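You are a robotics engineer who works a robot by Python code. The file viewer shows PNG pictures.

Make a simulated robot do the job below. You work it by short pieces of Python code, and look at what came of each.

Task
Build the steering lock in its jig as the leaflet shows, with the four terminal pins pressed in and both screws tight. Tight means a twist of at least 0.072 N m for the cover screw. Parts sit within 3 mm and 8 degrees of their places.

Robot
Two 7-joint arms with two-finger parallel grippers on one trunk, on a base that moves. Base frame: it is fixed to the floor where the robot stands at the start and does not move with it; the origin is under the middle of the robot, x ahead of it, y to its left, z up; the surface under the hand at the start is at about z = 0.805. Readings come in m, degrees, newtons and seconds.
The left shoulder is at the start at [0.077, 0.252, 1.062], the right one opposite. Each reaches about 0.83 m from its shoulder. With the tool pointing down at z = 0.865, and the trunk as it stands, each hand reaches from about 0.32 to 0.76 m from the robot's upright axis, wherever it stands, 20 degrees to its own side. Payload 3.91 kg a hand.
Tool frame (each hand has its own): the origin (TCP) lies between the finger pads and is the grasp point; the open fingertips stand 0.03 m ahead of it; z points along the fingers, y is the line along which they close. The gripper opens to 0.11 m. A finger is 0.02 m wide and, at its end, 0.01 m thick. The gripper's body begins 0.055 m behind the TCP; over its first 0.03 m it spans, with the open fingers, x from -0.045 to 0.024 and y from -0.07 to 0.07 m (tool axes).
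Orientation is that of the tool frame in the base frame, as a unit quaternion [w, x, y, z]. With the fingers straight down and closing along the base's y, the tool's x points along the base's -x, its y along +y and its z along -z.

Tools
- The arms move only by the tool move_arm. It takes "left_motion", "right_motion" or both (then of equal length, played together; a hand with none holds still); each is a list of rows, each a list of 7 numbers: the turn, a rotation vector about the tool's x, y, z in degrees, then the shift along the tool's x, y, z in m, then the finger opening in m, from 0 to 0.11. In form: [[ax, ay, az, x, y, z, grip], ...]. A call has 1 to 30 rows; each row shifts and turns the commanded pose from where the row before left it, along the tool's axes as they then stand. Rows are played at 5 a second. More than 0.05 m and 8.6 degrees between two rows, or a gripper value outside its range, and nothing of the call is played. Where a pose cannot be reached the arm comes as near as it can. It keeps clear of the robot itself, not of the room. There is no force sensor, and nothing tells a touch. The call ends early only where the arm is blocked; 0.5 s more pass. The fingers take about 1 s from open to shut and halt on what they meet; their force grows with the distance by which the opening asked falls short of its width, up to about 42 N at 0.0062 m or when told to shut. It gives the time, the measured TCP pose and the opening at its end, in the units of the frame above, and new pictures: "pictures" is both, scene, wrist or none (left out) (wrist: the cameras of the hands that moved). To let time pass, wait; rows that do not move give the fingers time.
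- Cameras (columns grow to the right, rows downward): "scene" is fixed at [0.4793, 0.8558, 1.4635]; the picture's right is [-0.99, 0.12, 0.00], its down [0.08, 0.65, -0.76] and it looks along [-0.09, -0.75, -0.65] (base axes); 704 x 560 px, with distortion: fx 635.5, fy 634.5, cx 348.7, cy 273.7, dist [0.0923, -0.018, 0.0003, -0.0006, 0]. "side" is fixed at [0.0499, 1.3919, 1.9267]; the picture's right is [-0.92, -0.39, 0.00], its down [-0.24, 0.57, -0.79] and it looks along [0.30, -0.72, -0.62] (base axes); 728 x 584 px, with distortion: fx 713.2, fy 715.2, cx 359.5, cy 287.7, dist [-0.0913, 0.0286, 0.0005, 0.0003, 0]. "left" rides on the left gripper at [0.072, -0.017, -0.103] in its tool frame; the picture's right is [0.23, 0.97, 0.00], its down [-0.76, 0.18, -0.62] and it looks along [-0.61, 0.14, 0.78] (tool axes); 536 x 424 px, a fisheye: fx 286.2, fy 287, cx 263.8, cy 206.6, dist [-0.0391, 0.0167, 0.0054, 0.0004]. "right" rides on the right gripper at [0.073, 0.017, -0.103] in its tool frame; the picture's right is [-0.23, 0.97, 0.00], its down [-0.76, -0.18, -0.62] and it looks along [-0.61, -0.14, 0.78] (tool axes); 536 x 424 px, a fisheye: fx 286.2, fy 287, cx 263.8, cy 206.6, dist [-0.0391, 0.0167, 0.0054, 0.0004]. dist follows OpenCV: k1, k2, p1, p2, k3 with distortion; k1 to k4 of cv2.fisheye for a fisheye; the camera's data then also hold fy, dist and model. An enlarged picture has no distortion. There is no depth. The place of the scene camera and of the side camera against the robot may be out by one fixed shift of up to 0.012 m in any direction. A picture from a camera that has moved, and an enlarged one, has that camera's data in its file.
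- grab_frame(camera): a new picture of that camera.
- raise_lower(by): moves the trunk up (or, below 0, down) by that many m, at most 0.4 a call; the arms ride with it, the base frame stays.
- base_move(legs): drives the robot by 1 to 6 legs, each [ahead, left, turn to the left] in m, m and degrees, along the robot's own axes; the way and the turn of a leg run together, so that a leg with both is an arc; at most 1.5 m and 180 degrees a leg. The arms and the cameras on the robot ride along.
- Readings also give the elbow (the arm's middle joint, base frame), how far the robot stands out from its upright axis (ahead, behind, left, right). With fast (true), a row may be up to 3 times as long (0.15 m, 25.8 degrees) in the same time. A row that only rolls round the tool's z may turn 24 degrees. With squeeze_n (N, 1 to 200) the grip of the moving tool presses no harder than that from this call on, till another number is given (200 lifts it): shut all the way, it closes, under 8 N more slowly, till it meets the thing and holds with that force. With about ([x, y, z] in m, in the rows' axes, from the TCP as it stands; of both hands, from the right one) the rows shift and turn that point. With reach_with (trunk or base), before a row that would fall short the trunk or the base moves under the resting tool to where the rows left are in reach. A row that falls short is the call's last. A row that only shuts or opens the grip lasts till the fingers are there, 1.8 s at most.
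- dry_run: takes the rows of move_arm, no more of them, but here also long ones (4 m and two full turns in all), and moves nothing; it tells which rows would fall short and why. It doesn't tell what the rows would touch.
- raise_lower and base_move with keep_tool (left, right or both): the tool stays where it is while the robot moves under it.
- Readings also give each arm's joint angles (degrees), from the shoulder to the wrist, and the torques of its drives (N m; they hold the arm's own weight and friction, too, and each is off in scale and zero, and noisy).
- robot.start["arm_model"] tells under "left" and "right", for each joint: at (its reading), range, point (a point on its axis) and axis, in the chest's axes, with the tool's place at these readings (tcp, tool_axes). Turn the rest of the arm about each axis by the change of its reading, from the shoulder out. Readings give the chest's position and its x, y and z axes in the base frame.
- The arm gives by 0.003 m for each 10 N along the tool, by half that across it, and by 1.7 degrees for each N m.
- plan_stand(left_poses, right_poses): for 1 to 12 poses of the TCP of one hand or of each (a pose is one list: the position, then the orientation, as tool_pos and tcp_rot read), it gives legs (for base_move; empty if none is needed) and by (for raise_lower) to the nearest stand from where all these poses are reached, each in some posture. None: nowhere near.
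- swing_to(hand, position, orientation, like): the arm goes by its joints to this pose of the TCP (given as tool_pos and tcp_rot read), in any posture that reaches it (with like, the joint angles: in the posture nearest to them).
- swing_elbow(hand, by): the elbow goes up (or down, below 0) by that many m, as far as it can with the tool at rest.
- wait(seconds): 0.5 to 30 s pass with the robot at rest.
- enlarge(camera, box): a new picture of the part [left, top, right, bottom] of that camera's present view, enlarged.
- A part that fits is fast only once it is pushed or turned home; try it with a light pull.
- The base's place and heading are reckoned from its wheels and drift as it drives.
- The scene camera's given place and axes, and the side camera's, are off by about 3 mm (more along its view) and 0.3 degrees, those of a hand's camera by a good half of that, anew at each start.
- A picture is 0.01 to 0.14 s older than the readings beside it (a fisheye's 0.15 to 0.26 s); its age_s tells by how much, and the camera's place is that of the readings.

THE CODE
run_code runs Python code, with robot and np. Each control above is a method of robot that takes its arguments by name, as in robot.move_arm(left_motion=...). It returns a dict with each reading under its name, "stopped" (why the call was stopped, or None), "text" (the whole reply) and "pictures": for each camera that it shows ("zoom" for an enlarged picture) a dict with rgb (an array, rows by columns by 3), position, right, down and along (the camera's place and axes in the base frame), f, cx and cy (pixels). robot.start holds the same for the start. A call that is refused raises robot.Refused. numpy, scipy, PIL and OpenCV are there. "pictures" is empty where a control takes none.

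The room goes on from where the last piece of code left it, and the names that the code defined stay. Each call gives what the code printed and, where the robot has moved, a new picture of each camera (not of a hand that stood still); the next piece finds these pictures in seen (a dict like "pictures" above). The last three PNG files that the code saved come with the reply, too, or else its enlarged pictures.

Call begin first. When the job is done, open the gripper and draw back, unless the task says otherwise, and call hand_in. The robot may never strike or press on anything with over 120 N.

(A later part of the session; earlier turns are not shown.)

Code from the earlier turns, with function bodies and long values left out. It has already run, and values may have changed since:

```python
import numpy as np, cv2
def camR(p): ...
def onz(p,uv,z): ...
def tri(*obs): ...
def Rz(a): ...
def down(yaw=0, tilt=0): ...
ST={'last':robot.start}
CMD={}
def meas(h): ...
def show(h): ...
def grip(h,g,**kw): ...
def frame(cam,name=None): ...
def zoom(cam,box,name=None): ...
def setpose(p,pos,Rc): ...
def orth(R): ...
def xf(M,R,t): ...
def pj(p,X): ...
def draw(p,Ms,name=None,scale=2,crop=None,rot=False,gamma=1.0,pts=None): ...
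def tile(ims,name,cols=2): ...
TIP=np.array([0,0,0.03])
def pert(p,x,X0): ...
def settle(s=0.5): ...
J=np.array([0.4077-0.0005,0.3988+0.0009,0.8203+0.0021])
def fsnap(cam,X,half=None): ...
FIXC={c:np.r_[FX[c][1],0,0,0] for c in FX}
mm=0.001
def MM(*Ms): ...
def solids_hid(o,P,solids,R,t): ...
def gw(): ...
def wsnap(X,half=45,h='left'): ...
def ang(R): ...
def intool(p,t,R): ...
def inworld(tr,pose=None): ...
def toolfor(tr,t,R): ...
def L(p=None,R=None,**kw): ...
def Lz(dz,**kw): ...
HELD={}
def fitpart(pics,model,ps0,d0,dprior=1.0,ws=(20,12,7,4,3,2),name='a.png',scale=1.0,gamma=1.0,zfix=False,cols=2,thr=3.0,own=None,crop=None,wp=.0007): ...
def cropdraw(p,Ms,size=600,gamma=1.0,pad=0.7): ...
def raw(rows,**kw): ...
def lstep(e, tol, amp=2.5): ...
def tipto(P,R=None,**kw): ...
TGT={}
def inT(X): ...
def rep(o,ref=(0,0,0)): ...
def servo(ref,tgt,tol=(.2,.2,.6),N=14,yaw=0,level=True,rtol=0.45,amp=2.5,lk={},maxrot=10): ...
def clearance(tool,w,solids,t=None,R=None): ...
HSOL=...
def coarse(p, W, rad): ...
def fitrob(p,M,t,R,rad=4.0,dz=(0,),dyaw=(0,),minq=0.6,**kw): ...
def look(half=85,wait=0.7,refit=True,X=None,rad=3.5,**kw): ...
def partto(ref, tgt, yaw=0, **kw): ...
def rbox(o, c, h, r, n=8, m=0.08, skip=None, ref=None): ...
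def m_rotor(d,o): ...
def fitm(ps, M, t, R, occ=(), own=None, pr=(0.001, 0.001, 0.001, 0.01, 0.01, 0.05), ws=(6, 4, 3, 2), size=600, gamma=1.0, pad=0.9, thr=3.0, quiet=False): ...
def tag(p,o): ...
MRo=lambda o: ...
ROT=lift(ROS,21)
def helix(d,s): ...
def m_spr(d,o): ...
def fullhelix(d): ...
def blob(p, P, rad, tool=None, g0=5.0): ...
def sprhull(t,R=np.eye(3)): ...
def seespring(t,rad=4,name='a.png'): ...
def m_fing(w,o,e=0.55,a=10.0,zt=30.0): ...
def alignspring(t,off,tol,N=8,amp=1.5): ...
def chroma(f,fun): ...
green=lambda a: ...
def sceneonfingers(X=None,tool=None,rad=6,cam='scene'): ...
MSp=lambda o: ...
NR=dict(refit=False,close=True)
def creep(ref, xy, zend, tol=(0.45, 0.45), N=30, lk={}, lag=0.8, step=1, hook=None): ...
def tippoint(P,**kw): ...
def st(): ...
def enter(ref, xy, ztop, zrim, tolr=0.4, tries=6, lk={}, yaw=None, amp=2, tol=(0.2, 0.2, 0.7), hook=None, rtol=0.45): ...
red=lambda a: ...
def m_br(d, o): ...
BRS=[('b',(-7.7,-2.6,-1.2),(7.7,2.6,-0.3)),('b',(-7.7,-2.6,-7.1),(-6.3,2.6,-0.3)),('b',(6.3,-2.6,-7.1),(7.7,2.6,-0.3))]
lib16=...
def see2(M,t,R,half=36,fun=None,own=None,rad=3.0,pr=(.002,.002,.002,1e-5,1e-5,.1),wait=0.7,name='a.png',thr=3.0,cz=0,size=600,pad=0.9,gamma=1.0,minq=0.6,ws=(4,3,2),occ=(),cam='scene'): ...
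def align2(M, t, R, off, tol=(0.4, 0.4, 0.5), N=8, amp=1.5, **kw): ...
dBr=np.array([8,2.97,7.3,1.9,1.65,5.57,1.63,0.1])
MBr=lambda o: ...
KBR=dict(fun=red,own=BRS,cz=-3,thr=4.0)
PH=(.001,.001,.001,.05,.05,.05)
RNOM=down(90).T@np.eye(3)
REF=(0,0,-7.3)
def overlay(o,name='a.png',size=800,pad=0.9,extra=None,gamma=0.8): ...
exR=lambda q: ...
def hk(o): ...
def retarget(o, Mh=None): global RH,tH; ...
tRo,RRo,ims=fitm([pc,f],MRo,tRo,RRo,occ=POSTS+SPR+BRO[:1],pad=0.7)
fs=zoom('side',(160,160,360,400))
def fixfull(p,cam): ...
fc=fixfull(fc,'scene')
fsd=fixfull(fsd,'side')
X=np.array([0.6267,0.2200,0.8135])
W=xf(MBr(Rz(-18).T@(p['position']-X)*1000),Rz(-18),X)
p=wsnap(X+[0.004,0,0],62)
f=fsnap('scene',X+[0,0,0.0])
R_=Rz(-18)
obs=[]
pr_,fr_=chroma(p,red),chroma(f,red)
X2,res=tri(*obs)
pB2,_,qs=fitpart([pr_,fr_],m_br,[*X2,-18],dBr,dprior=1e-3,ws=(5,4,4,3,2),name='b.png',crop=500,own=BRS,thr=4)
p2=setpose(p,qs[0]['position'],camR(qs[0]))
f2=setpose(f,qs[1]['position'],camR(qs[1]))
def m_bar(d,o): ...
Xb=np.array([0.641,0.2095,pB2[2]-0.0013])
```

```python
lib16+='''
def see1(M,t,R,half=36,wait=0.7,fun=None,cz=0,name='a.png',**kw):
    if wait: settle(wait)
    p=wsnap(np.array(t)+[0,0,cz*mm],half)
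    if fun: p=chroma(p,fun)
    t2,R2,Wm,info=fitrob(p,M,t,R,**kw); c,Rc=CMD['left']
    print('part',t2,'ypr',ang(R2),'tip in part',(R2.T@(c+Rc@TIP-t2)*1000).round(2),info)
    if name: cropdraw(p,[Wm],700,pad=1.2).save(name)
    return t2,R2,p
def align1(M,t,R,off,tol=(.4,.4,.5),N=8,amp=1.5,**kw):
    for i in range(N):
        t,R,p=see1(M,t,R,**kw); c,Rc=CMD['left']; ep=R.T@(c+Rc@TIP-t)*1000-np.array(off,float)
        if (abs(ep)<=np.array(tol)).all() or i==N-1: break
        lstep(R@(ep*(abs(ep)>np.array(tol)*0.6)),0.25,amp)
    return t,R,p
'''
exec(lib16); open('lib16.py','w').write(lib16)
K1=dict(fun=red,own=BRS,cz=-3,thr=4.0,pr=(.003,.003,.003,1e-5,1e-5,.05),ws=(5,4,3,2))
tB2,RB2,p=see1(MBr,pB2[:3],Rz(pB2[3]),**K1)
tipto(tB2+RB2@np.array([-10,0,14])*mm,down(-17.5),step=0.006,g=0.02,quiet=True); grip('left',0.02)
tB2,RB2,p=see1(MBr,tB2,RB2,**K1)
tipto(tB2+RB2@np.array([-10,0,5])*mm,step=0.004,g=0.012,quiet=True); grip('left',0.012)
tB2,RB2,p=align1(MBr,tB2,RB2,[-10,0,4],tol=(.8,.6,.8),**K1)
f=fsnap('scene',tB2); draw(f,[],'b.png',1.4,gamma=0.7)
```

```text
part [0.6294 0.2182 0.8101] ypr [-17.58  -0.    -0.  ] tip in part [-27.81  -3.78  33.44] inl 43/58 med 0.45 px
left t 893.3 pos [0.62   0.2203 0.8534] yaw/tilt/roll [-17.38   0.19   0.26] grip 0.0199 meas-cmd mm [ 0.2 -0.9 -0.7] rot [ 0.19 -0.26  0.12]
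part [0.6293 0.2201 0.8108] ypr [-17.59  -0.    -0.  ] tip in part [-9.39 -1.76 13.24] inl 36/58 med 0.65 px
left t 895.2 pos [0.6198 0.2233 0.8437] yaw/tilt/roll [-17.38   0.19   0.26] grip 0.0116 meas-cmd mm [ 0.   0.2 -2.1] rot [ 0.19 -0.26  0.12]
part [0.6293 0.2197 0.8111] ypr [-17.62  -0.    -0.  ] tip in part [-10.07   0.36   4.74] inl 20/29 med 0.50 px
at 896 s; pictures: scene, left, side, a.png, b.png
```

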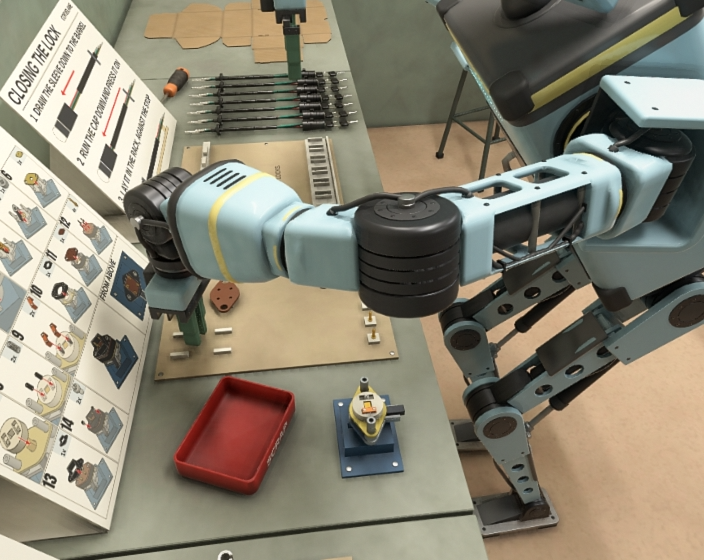

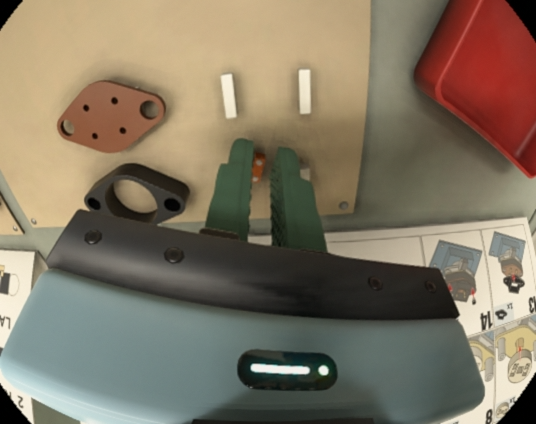

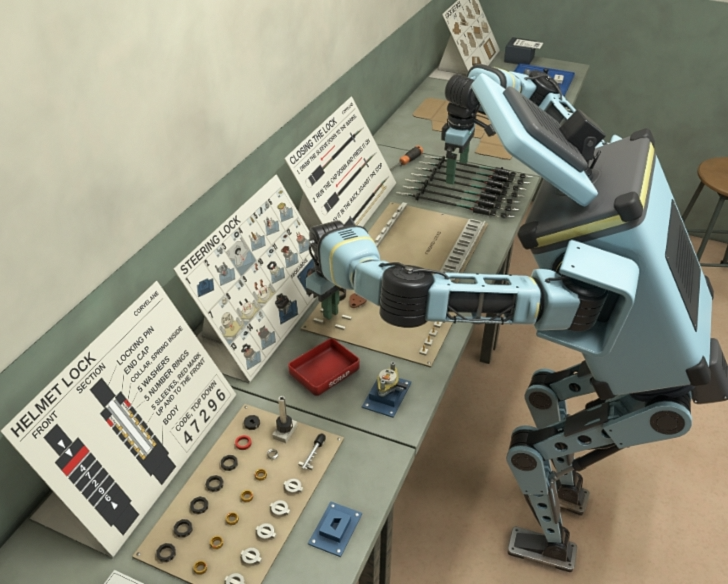

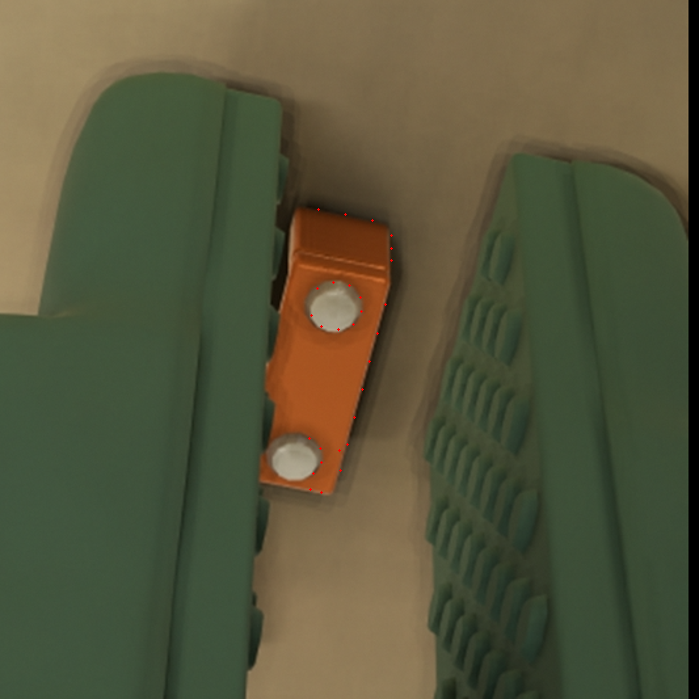

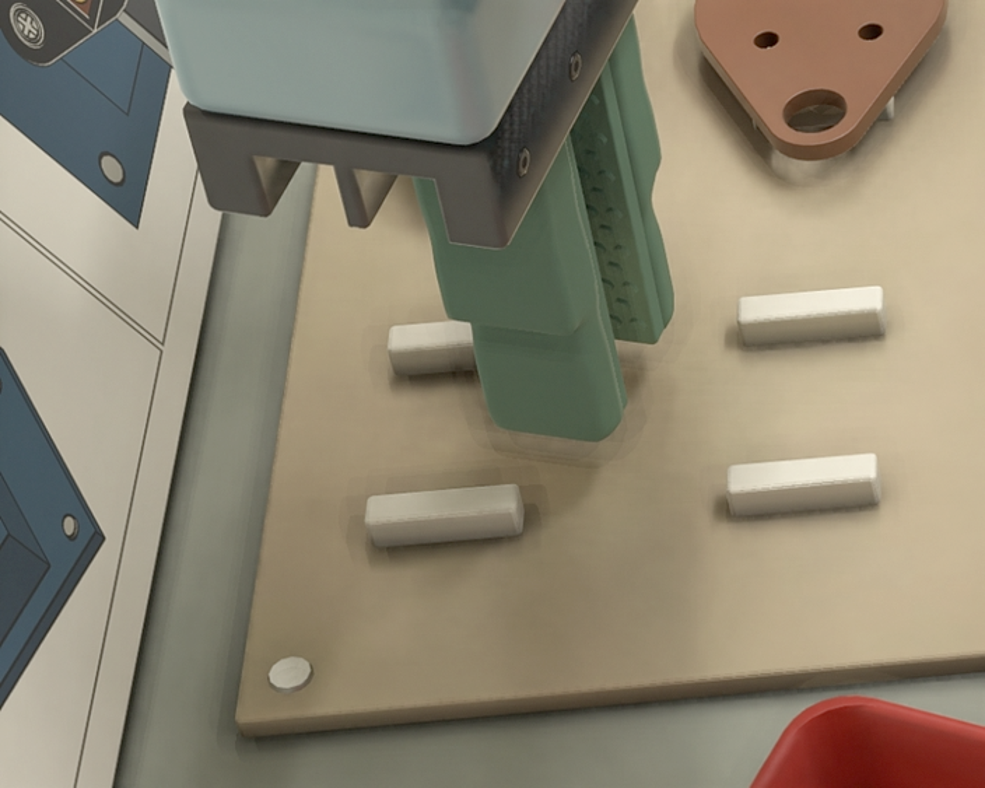

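```python
raw([(0,0,-2)]*4)
K1z={**K1,'pr':(.002,.002,.0005,1e-5,1e-5,.05),'minq':0.4,'rad':2}
tB2,RB2,p=see1(MBr,tB2,RB2,**{**K1z,'name':'b.png'})
e=RB2.T@(CMD['left'][0]+CMD['left'][1]@TIP-tB2)*1000
if abs(e[1])<1.0 and -5.5<e[2]<-2.3:
    grip('left',0.004,squeeze_n=200); settle(0.7); print(gw())
    p=wsnap(tB2,36); cropdraw(p,[xf(MBr(RB2.T@(p['position']-tB2)*1000),RB2,tB2)],700,pad=1.2).save('a.png')
```

```text
part [0.6294 0.2194 0.8114] ypr [-17.94  -0.    -0.  ] tip in part [-10.35   0.57  -3.58] inl 18/26 med 0.60 px
left t 898.4 pos [0.6207 0.2241 0.8366] yaw/tilt/roll [-17.38   0.19   0.26] grip 0.0056 meas-cmd mm [ 0.9  1.  -1.2] rot [ 0.19 -0.26  0.12]
0.0055
at 899 s; pictures: scene, left, side, b.png, a.png
```

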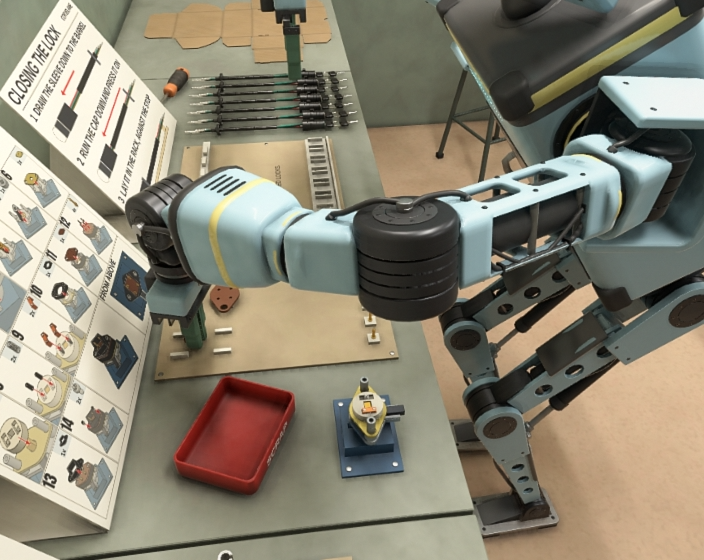

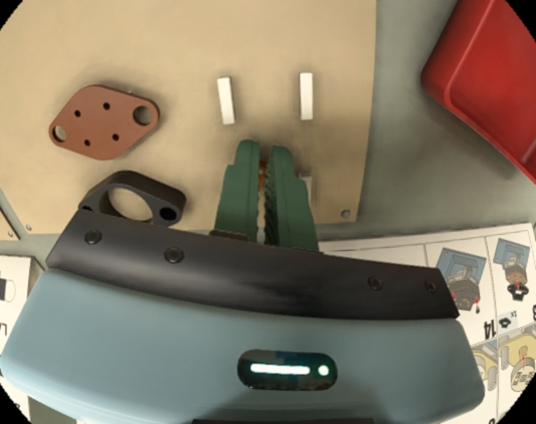

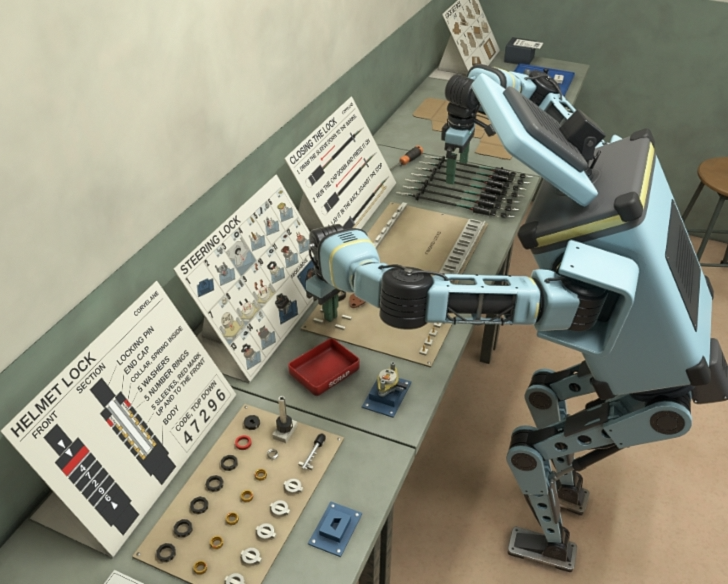

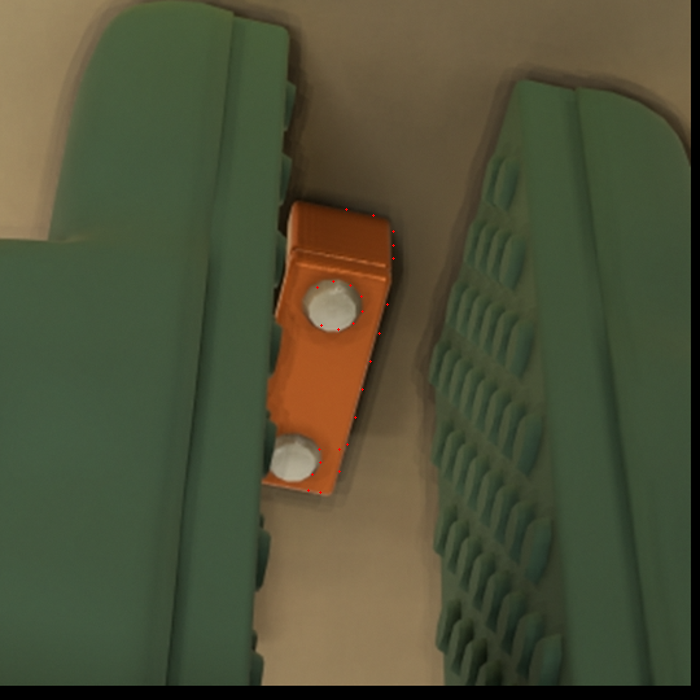

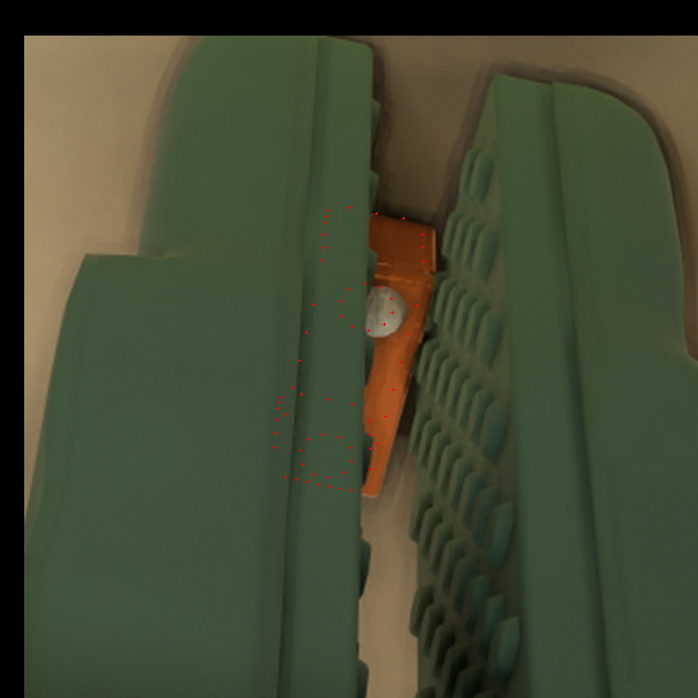

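```python
b1=onz(p2,(305/1.6,512/1.6),pB2[2]-0.0013); b2=onz(p2,(653/1.6,490/1.6),pB2[2]-0.0013); print(b1,b2)
ylane=(b1[1]+b2[1])/2+(tB2[1]-pB2[1]); print(ylane)
c,Rc=CMD['left']; tr=(Rc.T@(tB2-c),Rc.T@Rz(-17.5)); tr[0][1]=0
z0=c[2]; m0=meas('left')[0][2]
raw([(0,0,2)]*5)
tn=np.array([0.618,ylane,tB2[2]]); cn,Rn=toolfor(tr,tn+[0,0,0.010],Rz(0)); L(cn,Rn,step=0.004,astep=4)
raw([(0,0,-2)]*4+[(0,0,-1)]*2); show('left'); print(z0,m0)
settle(0.5); p=wsnap(tn,36); ims=[cropdraw(p,[xf(MBr((p['position']-tn)*1000),np.eye(3),tn)],700,pad=1.2)]
tile(ims,'a.png',1)
```

```text
[0.6414 0.2072 0.8094] [0.6416 0.2452 0.8094]
0.22737548627201695
left t 902.0 pos [0.6092 0.2277 0.8467] yaw/tilt/roll [ 0.23 -0.11  0.  ] grip 0.0055 meas-cmd mm [ 1.5  0.3 -1.1] rot [-0.    0.11  0.23]
left t 903.5 pos [0.607  0.2279 0.8368] yaw/tilt/roll [ 0.11 -0.11  0.11] grip 0.0055 meas-cmd mm [-0.7  0.5 -1. ] rot [0.11 0.11 0.11]
0.8378185443486775 0.8366
at 904 s; pictures: scene, left, side, a.png
```

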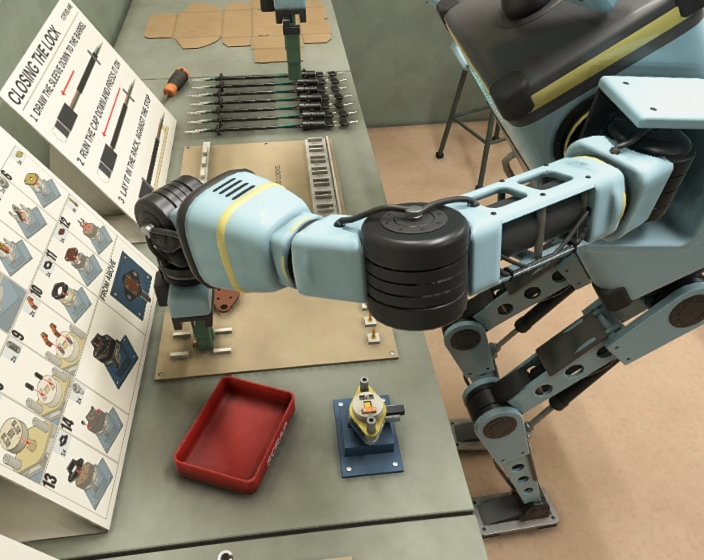

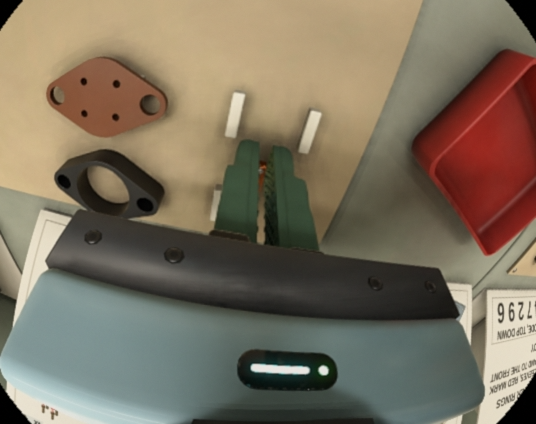

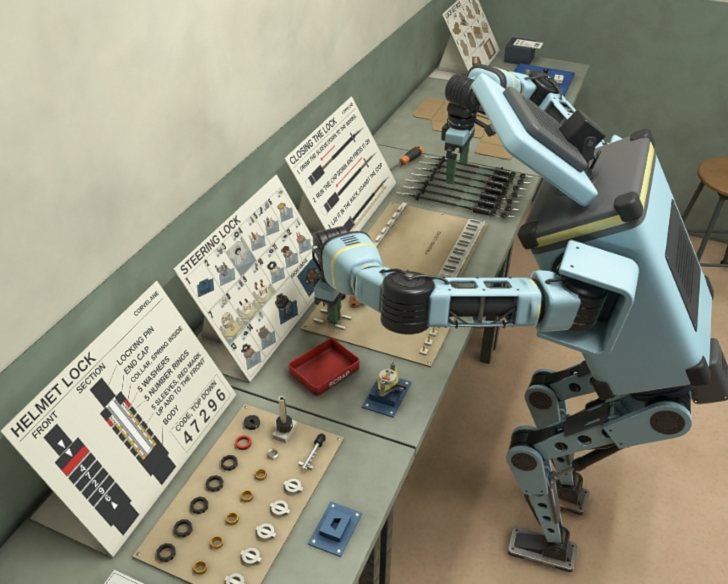

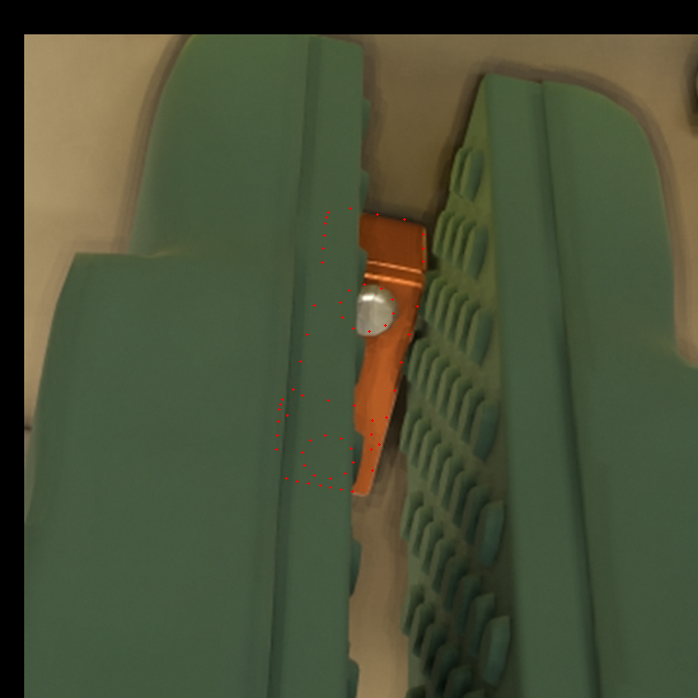

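```python
grip('left',0.011); settle(0.5)
raw([(0,0,3)]*4); Lz(0.018,quiet=True)
tipto(tn+[0,0,0.03],down(90),g=0.022); grip('left',0.022); print(ST['last']['left_joint angles'])
tB2,RB2,ps=see2(MBr,tn,Rz(0),rad=5,**KBR)
```

```text
left t 904.3 pos [0.607  0.2282 0.8367] yaw/tilt/roll [ 0.11 -0.11  0.11] grip 0.0108 meas-cmd mm [-0.7  0.8 -1.1] rot [0.11 0.11 0.11]
left t 909.7 pos [0.6183 0.2267 0.8715] yaw/tilt/roll [90.24  0.08 -0.08] grip 0.0219 meas-cmd mm [ 0.3 -0.7  0.1] rot [ 0.08 -0.08  0.24]
left t 909.9 pos [0.6183 0.2268 0.8717] yaw/tilt/roll [90.16 -0.    0.  ] grip 0.0219 meas-cmd mm [ 0.3 -0.6  0.3] rot [0.   0.   0.16]
[135.0, 32.3, -109.3, 76.3, 103.2, -80.3, 131.3]
part [0.6164 0.2282 0.8119] ypr [ 0.06 -0.    0.  ] tip-part [ 1.57 -0.85 29.45] inl 96/118 med 0.47 px [58, 60] fingers 16/19
at 911 s; pictures: scene, left, side, a.png
```

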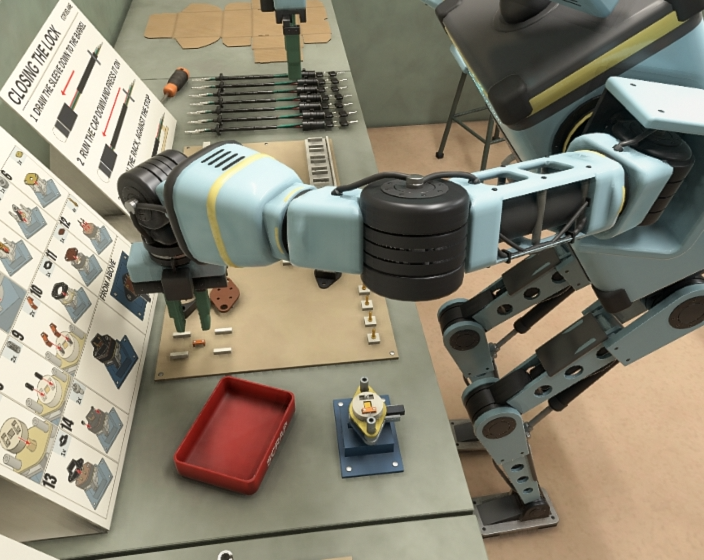

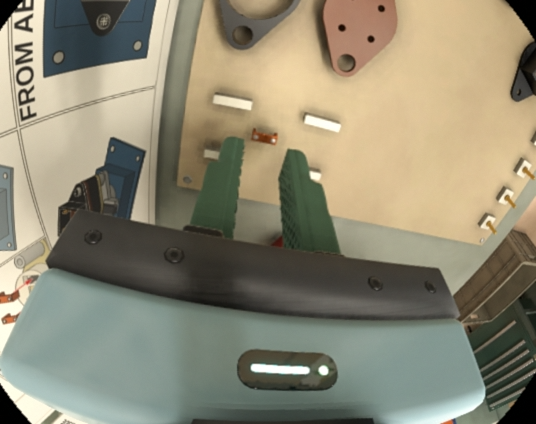

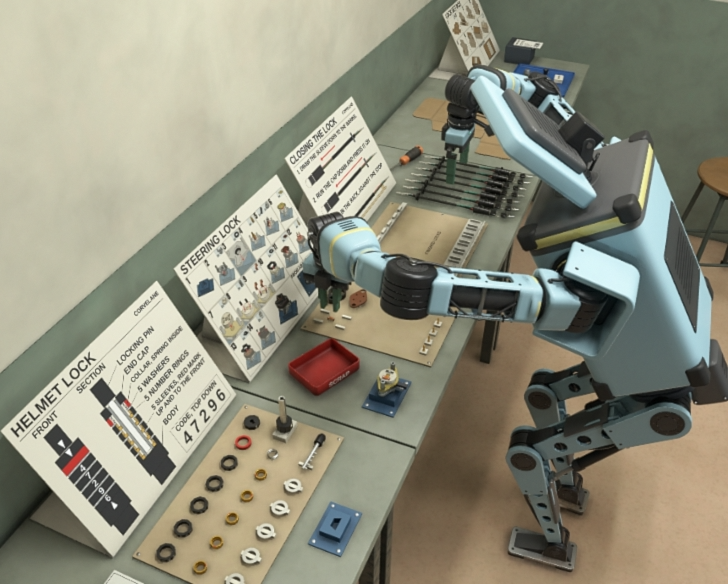

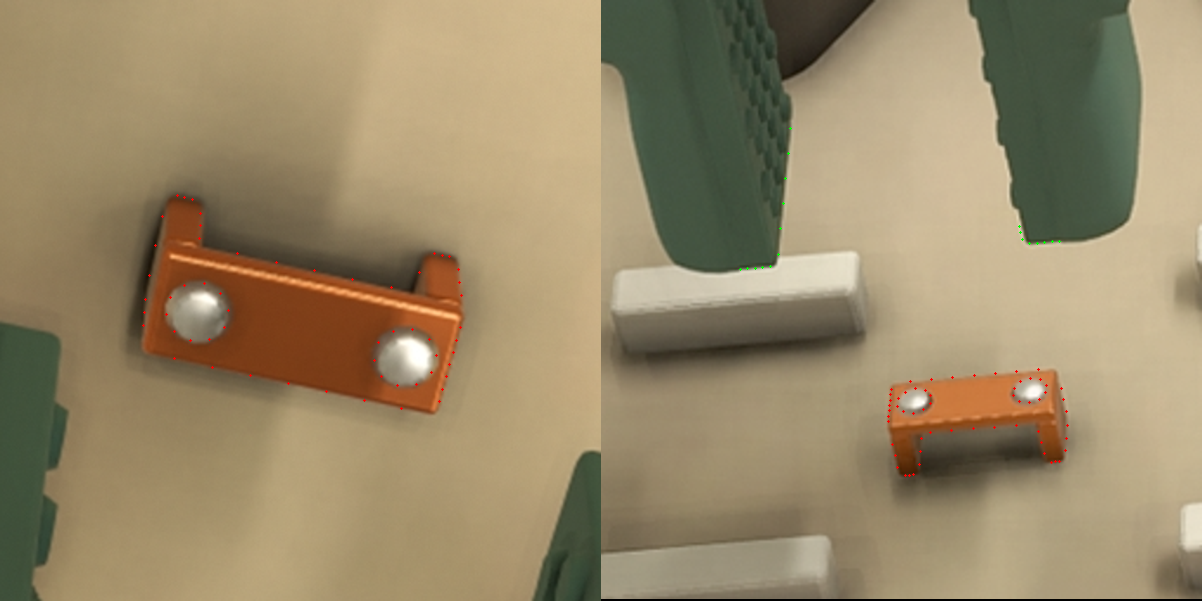

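```python
tipto(tB2+[0,0,0.004],step=0.006,quiet=True)
tB2,RB2,ps=align2(MBr,tB2,RB2,[0,0,3.7],tol=(.7,.8,.6),**KBR)
raw([(0,0,-2)]*3+[(0,0,-1)])
tB2,RB2,ps=align2(MBr,tB2,RB2,[0,0,-3.2],tol=(.45,.8,.45),amp=1.0,**{**KBR,'name':'b.png'})
e=RB2.T@(CMD['left'][0]+CMD['left'][1]@TIP-tB2)*1000; print(e)
if abs(e[0])<0.7 and -4<e[2]<-2.5:
    grip('left',0.0,squeeze_n=8)
    t,R,ps=see2(MBr,tB2,RB2,pr=PH,rad=1.5,**KBR); tr=intool(ps[0],t,R); print(tr[0]*1000,gw())
    raw([(0,0,3)]*3); Lz(0.02,quiet=True)
    t,R=inworld(tr); t,R,ps=see2(MBr,t,R,pr=PH,rad=1.5,**KBR); tr=intool(ps[0],t,R); print(tr[0]*1000,gw(),ang(tr[1]@RNOM.T))
```

```text
part [0.6169 0.2275 0.8126] ypr [ 0.14 -0.    0.  ] tip-part [-0.49  0.74  3.34] inl 95/119 med 0.42 px [59, 60] fingers 14/19 
part [0.6169 0.2274 0.8127] ypr [ 0.08 -0.    0.  ] tip-part [-0.45  0.79 -3.71] inl 93/119 med 0.38 px [59, 60] fingers 18/19 
part [0.6172 0.228  0.812 ] ypr [ 0.27 -0.    0.  ] tip-part [-0.54 -0.19 -2.81] inl 88/119 med 0.43 px [59, 60] fingers 18/19 
part [0.6166 0.2282 0.8118] ypr [ 0.19 -0.    0.  ] tip-part [ 0.38 -0.4  -2.81] inl 91/114 med 0.34 px [59, 55] fingers 18/19 
[ 0.3785 -0.4016 -2.8147]
left t 918.0 pos [0.6165 0.2268 0.8382] yaw/tilt/roll [90.16 -0.    0.  ] grip 0.0161 meas-cmd mm [-0.5 -1.  -0.8] rot [0.   0.   0.16]
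part [0.6169 0.2281 0.8118] ypr [ 0.1  -0.95  1.75] tip-part [ 0.11 -0.3  -2.77] inl 60/73 med 0.36 px [37, 36] fingers 18/19 
[-0.2994  0.1117 27.2306] 0.0161
part [0.6169 0.228  0.8407] ypr [ 0.16 -0.4   3.38] tip-part [ 0.07 -0.2  -2.74] inl 54/73 med 0.47 px [37, 36] fingers 15/19 
[-0.2036  0.0681 27.2614] 0.0161 [-0.19 -3.38  0.4 ]
at 921 s; pictures: scene, left, side, b.png, a.png
```

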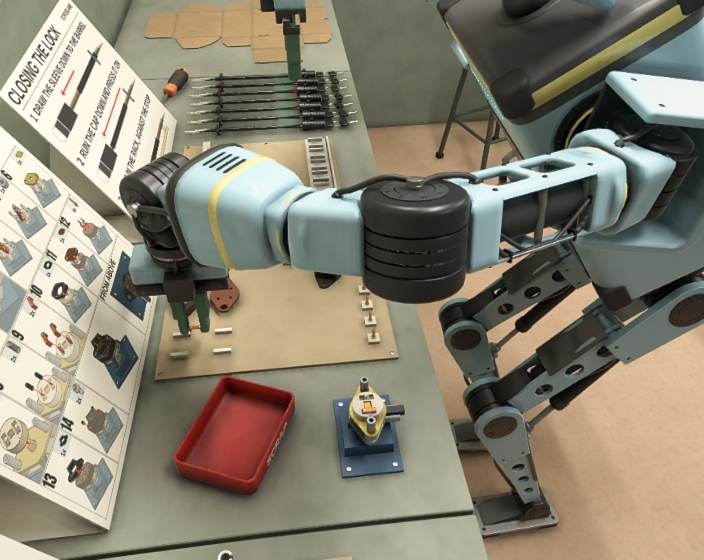

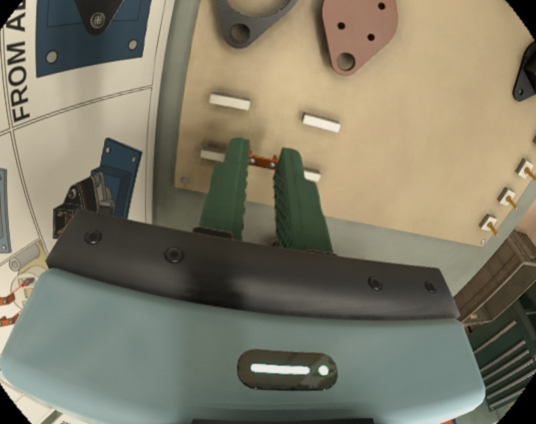

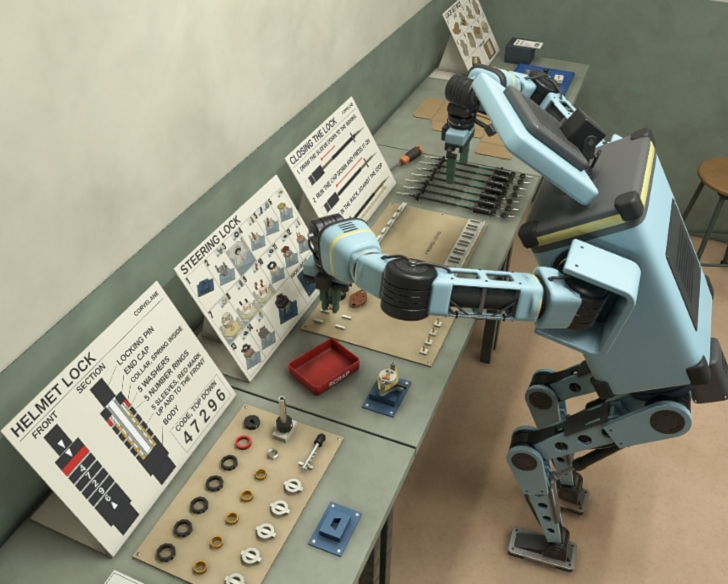

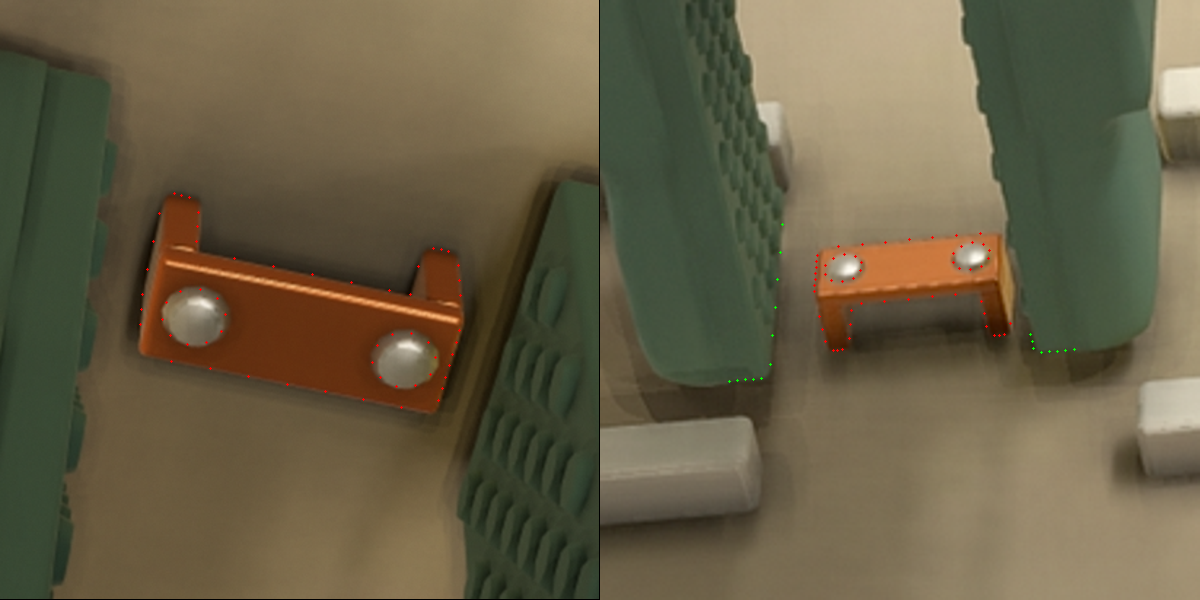

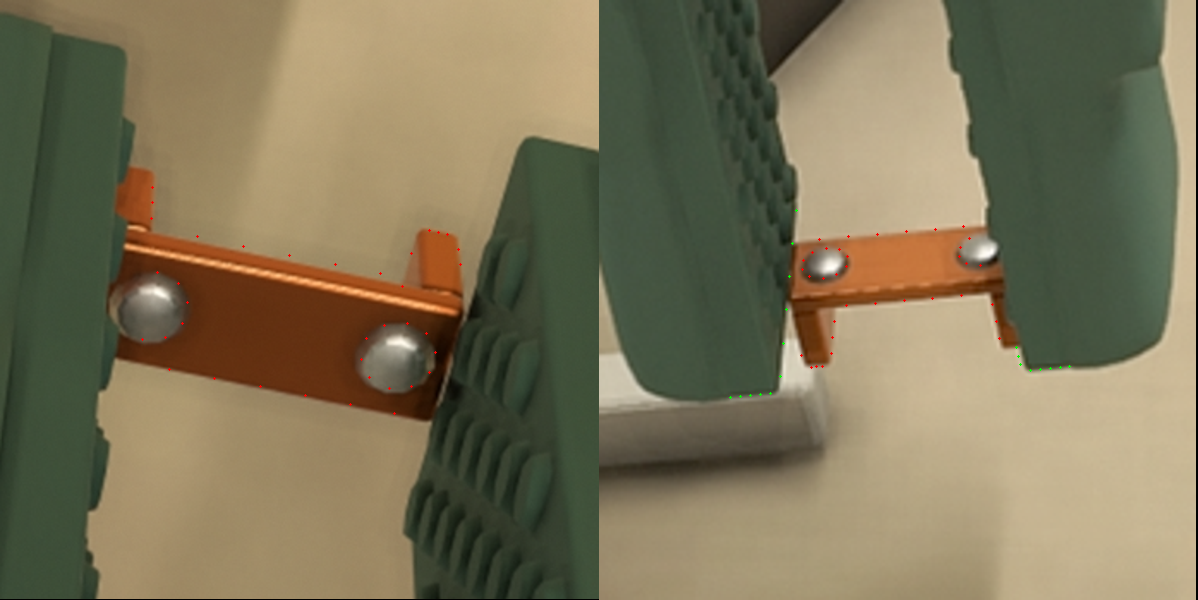

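```python
HELD.clear(); HELD.update(M=MBr,tr=(np.array([-0.35,0,27.2])*mm,RNOM),solid=[('b',(-8.3,-3.3,-7.6),(8.3,3.3,0.8))],own=BRS,half=36,c=(0,0,-3),fun=red,thr=4.0,ws=(4,3,2),pr=(.0003,.0003,.0001,.02,.02,.02))
L([CMD['left'][0][0],CMD['left'][0][1],0.94],quiet=True)
L([0.407,0.391,0.935],down(90)); print(ST['last']['left_joint angles'])
o=look(**NR); rep(o,REF)
POCK=inT(tRo+RRo@np.array([0,-10.03,-2])*mm)[:2]; RYAW=ang(TGT['R'].T@RRo)[0]; print(POCK,RYAW)
partto(REF,[*POCK,42],RYAW,step=0.015,quiet=True); o=look(**NR); rep(o,REF)
partto(REF,[*POCK,29],RYAW,step=0.006,quiet=True); o=look(**NR); rep(o,REF); print(clearance(o['tool'],gw(),HSOL+ROT))
f=overlay(o,extra=exR)
```

```text
left t 923.7 pos [0.4042 0.3924 0.9343] yaw/tilt/roll [90.   -0.   -0.16] grip 0.0161 meas-cmd mm [-2.8  1.4 -0.7] rot [-0.   -0.16  0.  ]
[148.7, 80.3, -106.8, 122.6, 98.6, -95.2, 132.1]
ref [-3.03 -6.36 62.36] ypr [ 0.52 -0.05 -0.11] | in tool [-0.35  0.   27.2 ] | tip [-3.03 -6.7  66.86] ('', 'inl 126/141 med 0.22 px')
[ 0.0629 -9.8028] 0.59
ref [  2.62 -10.65  42.08] ypr [ 0.56 -0.05 -0.14] | in tool [-0.35  0.   27.2 ] | tip [  2.62 -10.99  46.58] ('', 'inl 139/152 med 0.22 px')
ref [  0.28 -10.14  28.56] ypr [ 0.55 -0.09 -0.15] | in tool [-0.35  0.   27.2 ] | tip [  0.27 -10.48  33.06] ('', 'inl 120/131 med 0.24 px')
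[25.7, 7.1, 34.4, 25.5, 30.6, 30.0, 33.0, 12.3]
scene trim [-0.11 -0.4  -0.77] inl 149/198 med 0.38 px
at 928 s; pictures: scene, left, side, a.png
```

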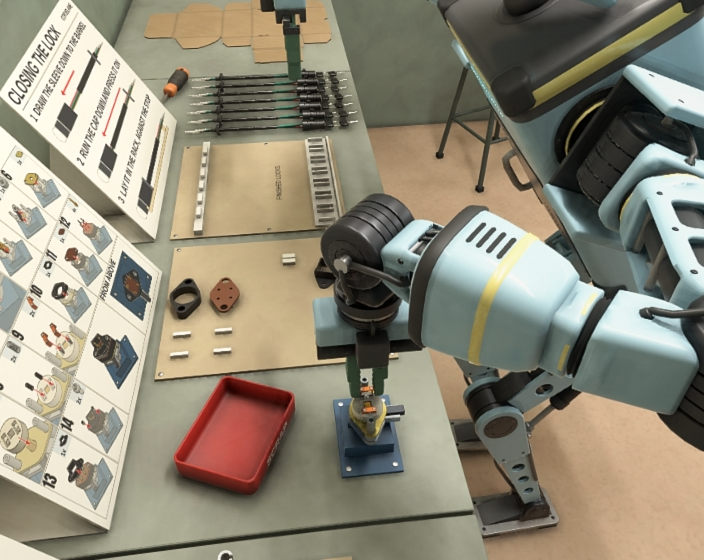

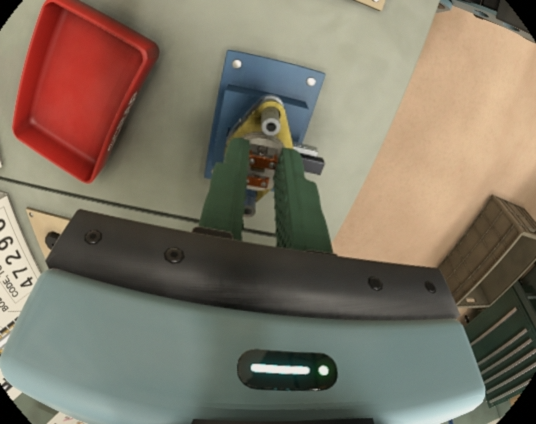

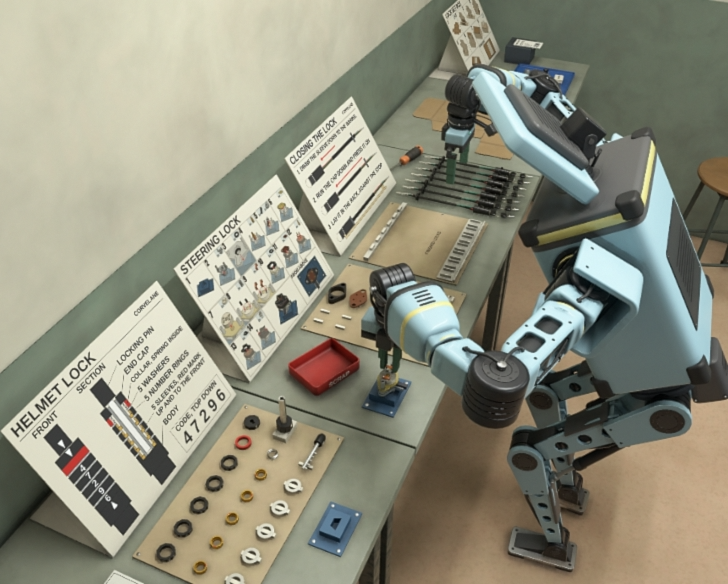

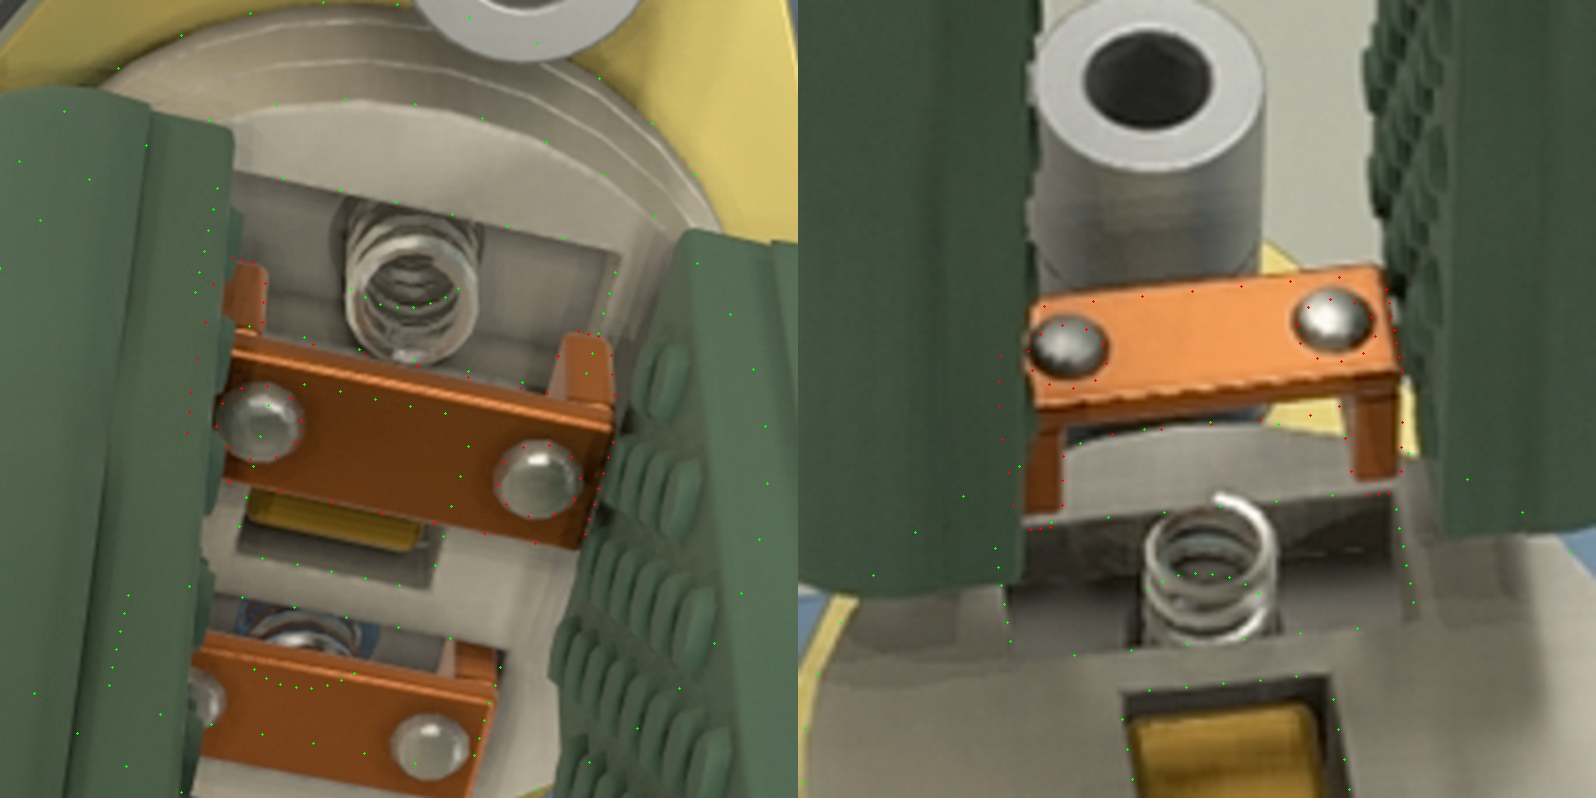

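```python
HELD['tr']=(np.array([-0.15,0,26.85])*mm,RNOM)
POCK=POCK+[0.05,0]; film=[]
raw([(0,0,-3),(0,0,-3)])
o,ok=servo(REF,np.r_[POCK,22.6],tol=(.2,.22,.7),yaw=RYAW,lk=NR,amp=1.5,N=25); print(ok); hk(o)
if ok:
    for k in range(2):
        raw([(0,0,-1)]); o=look(**NR); rep(o,REF); hk(o)
f=overlay(o,extra=exR); tile(film,'b.png',3)
```

```text
0 err [ 0.11 -0.64 -0.03] rot [-0.17 -0.06 -0.02] ('', 'inl 112/127 med 0.25 px')
1 err [0.25 0.03 0.06] rot [-0.14 -0.07 -0.01] ('', 'inl 111/129 med 0.27 px')
2 err [ 0.64 -0.13  0.07] rot [-0.15 -0.06 -0.03] ('', 'inl 118/132 med 0.26 px')
3 err [-0.11 -0.02 -0.11] rot [-0.15 -0.06 -0.01] ('', 'inl 111/127 med 0.27 px')
True
ref [-0.01 -9.84 21.51] ypr [ 0.57 -0.07 -0.15] | in tool [-0.15  0.   26.85] | tip [-0.01 -9.98 25.66] ('', 'inl 109/127 med 0.27 px')
ref [-0.01 -9.83 20.55] ypr [ 0.57 -0.06 -0.14] | in tool [-0.15  0.   26.85] | tip [-0.01 -9.97 24.7 ] ('', 'inl 106/126 med 0.27 px')
scene trim [-0.13 -0.55 -0.98] inl 131/174 med 0.33 px
at 936 s; pictures: scene, left, side, a.png, b.png
```

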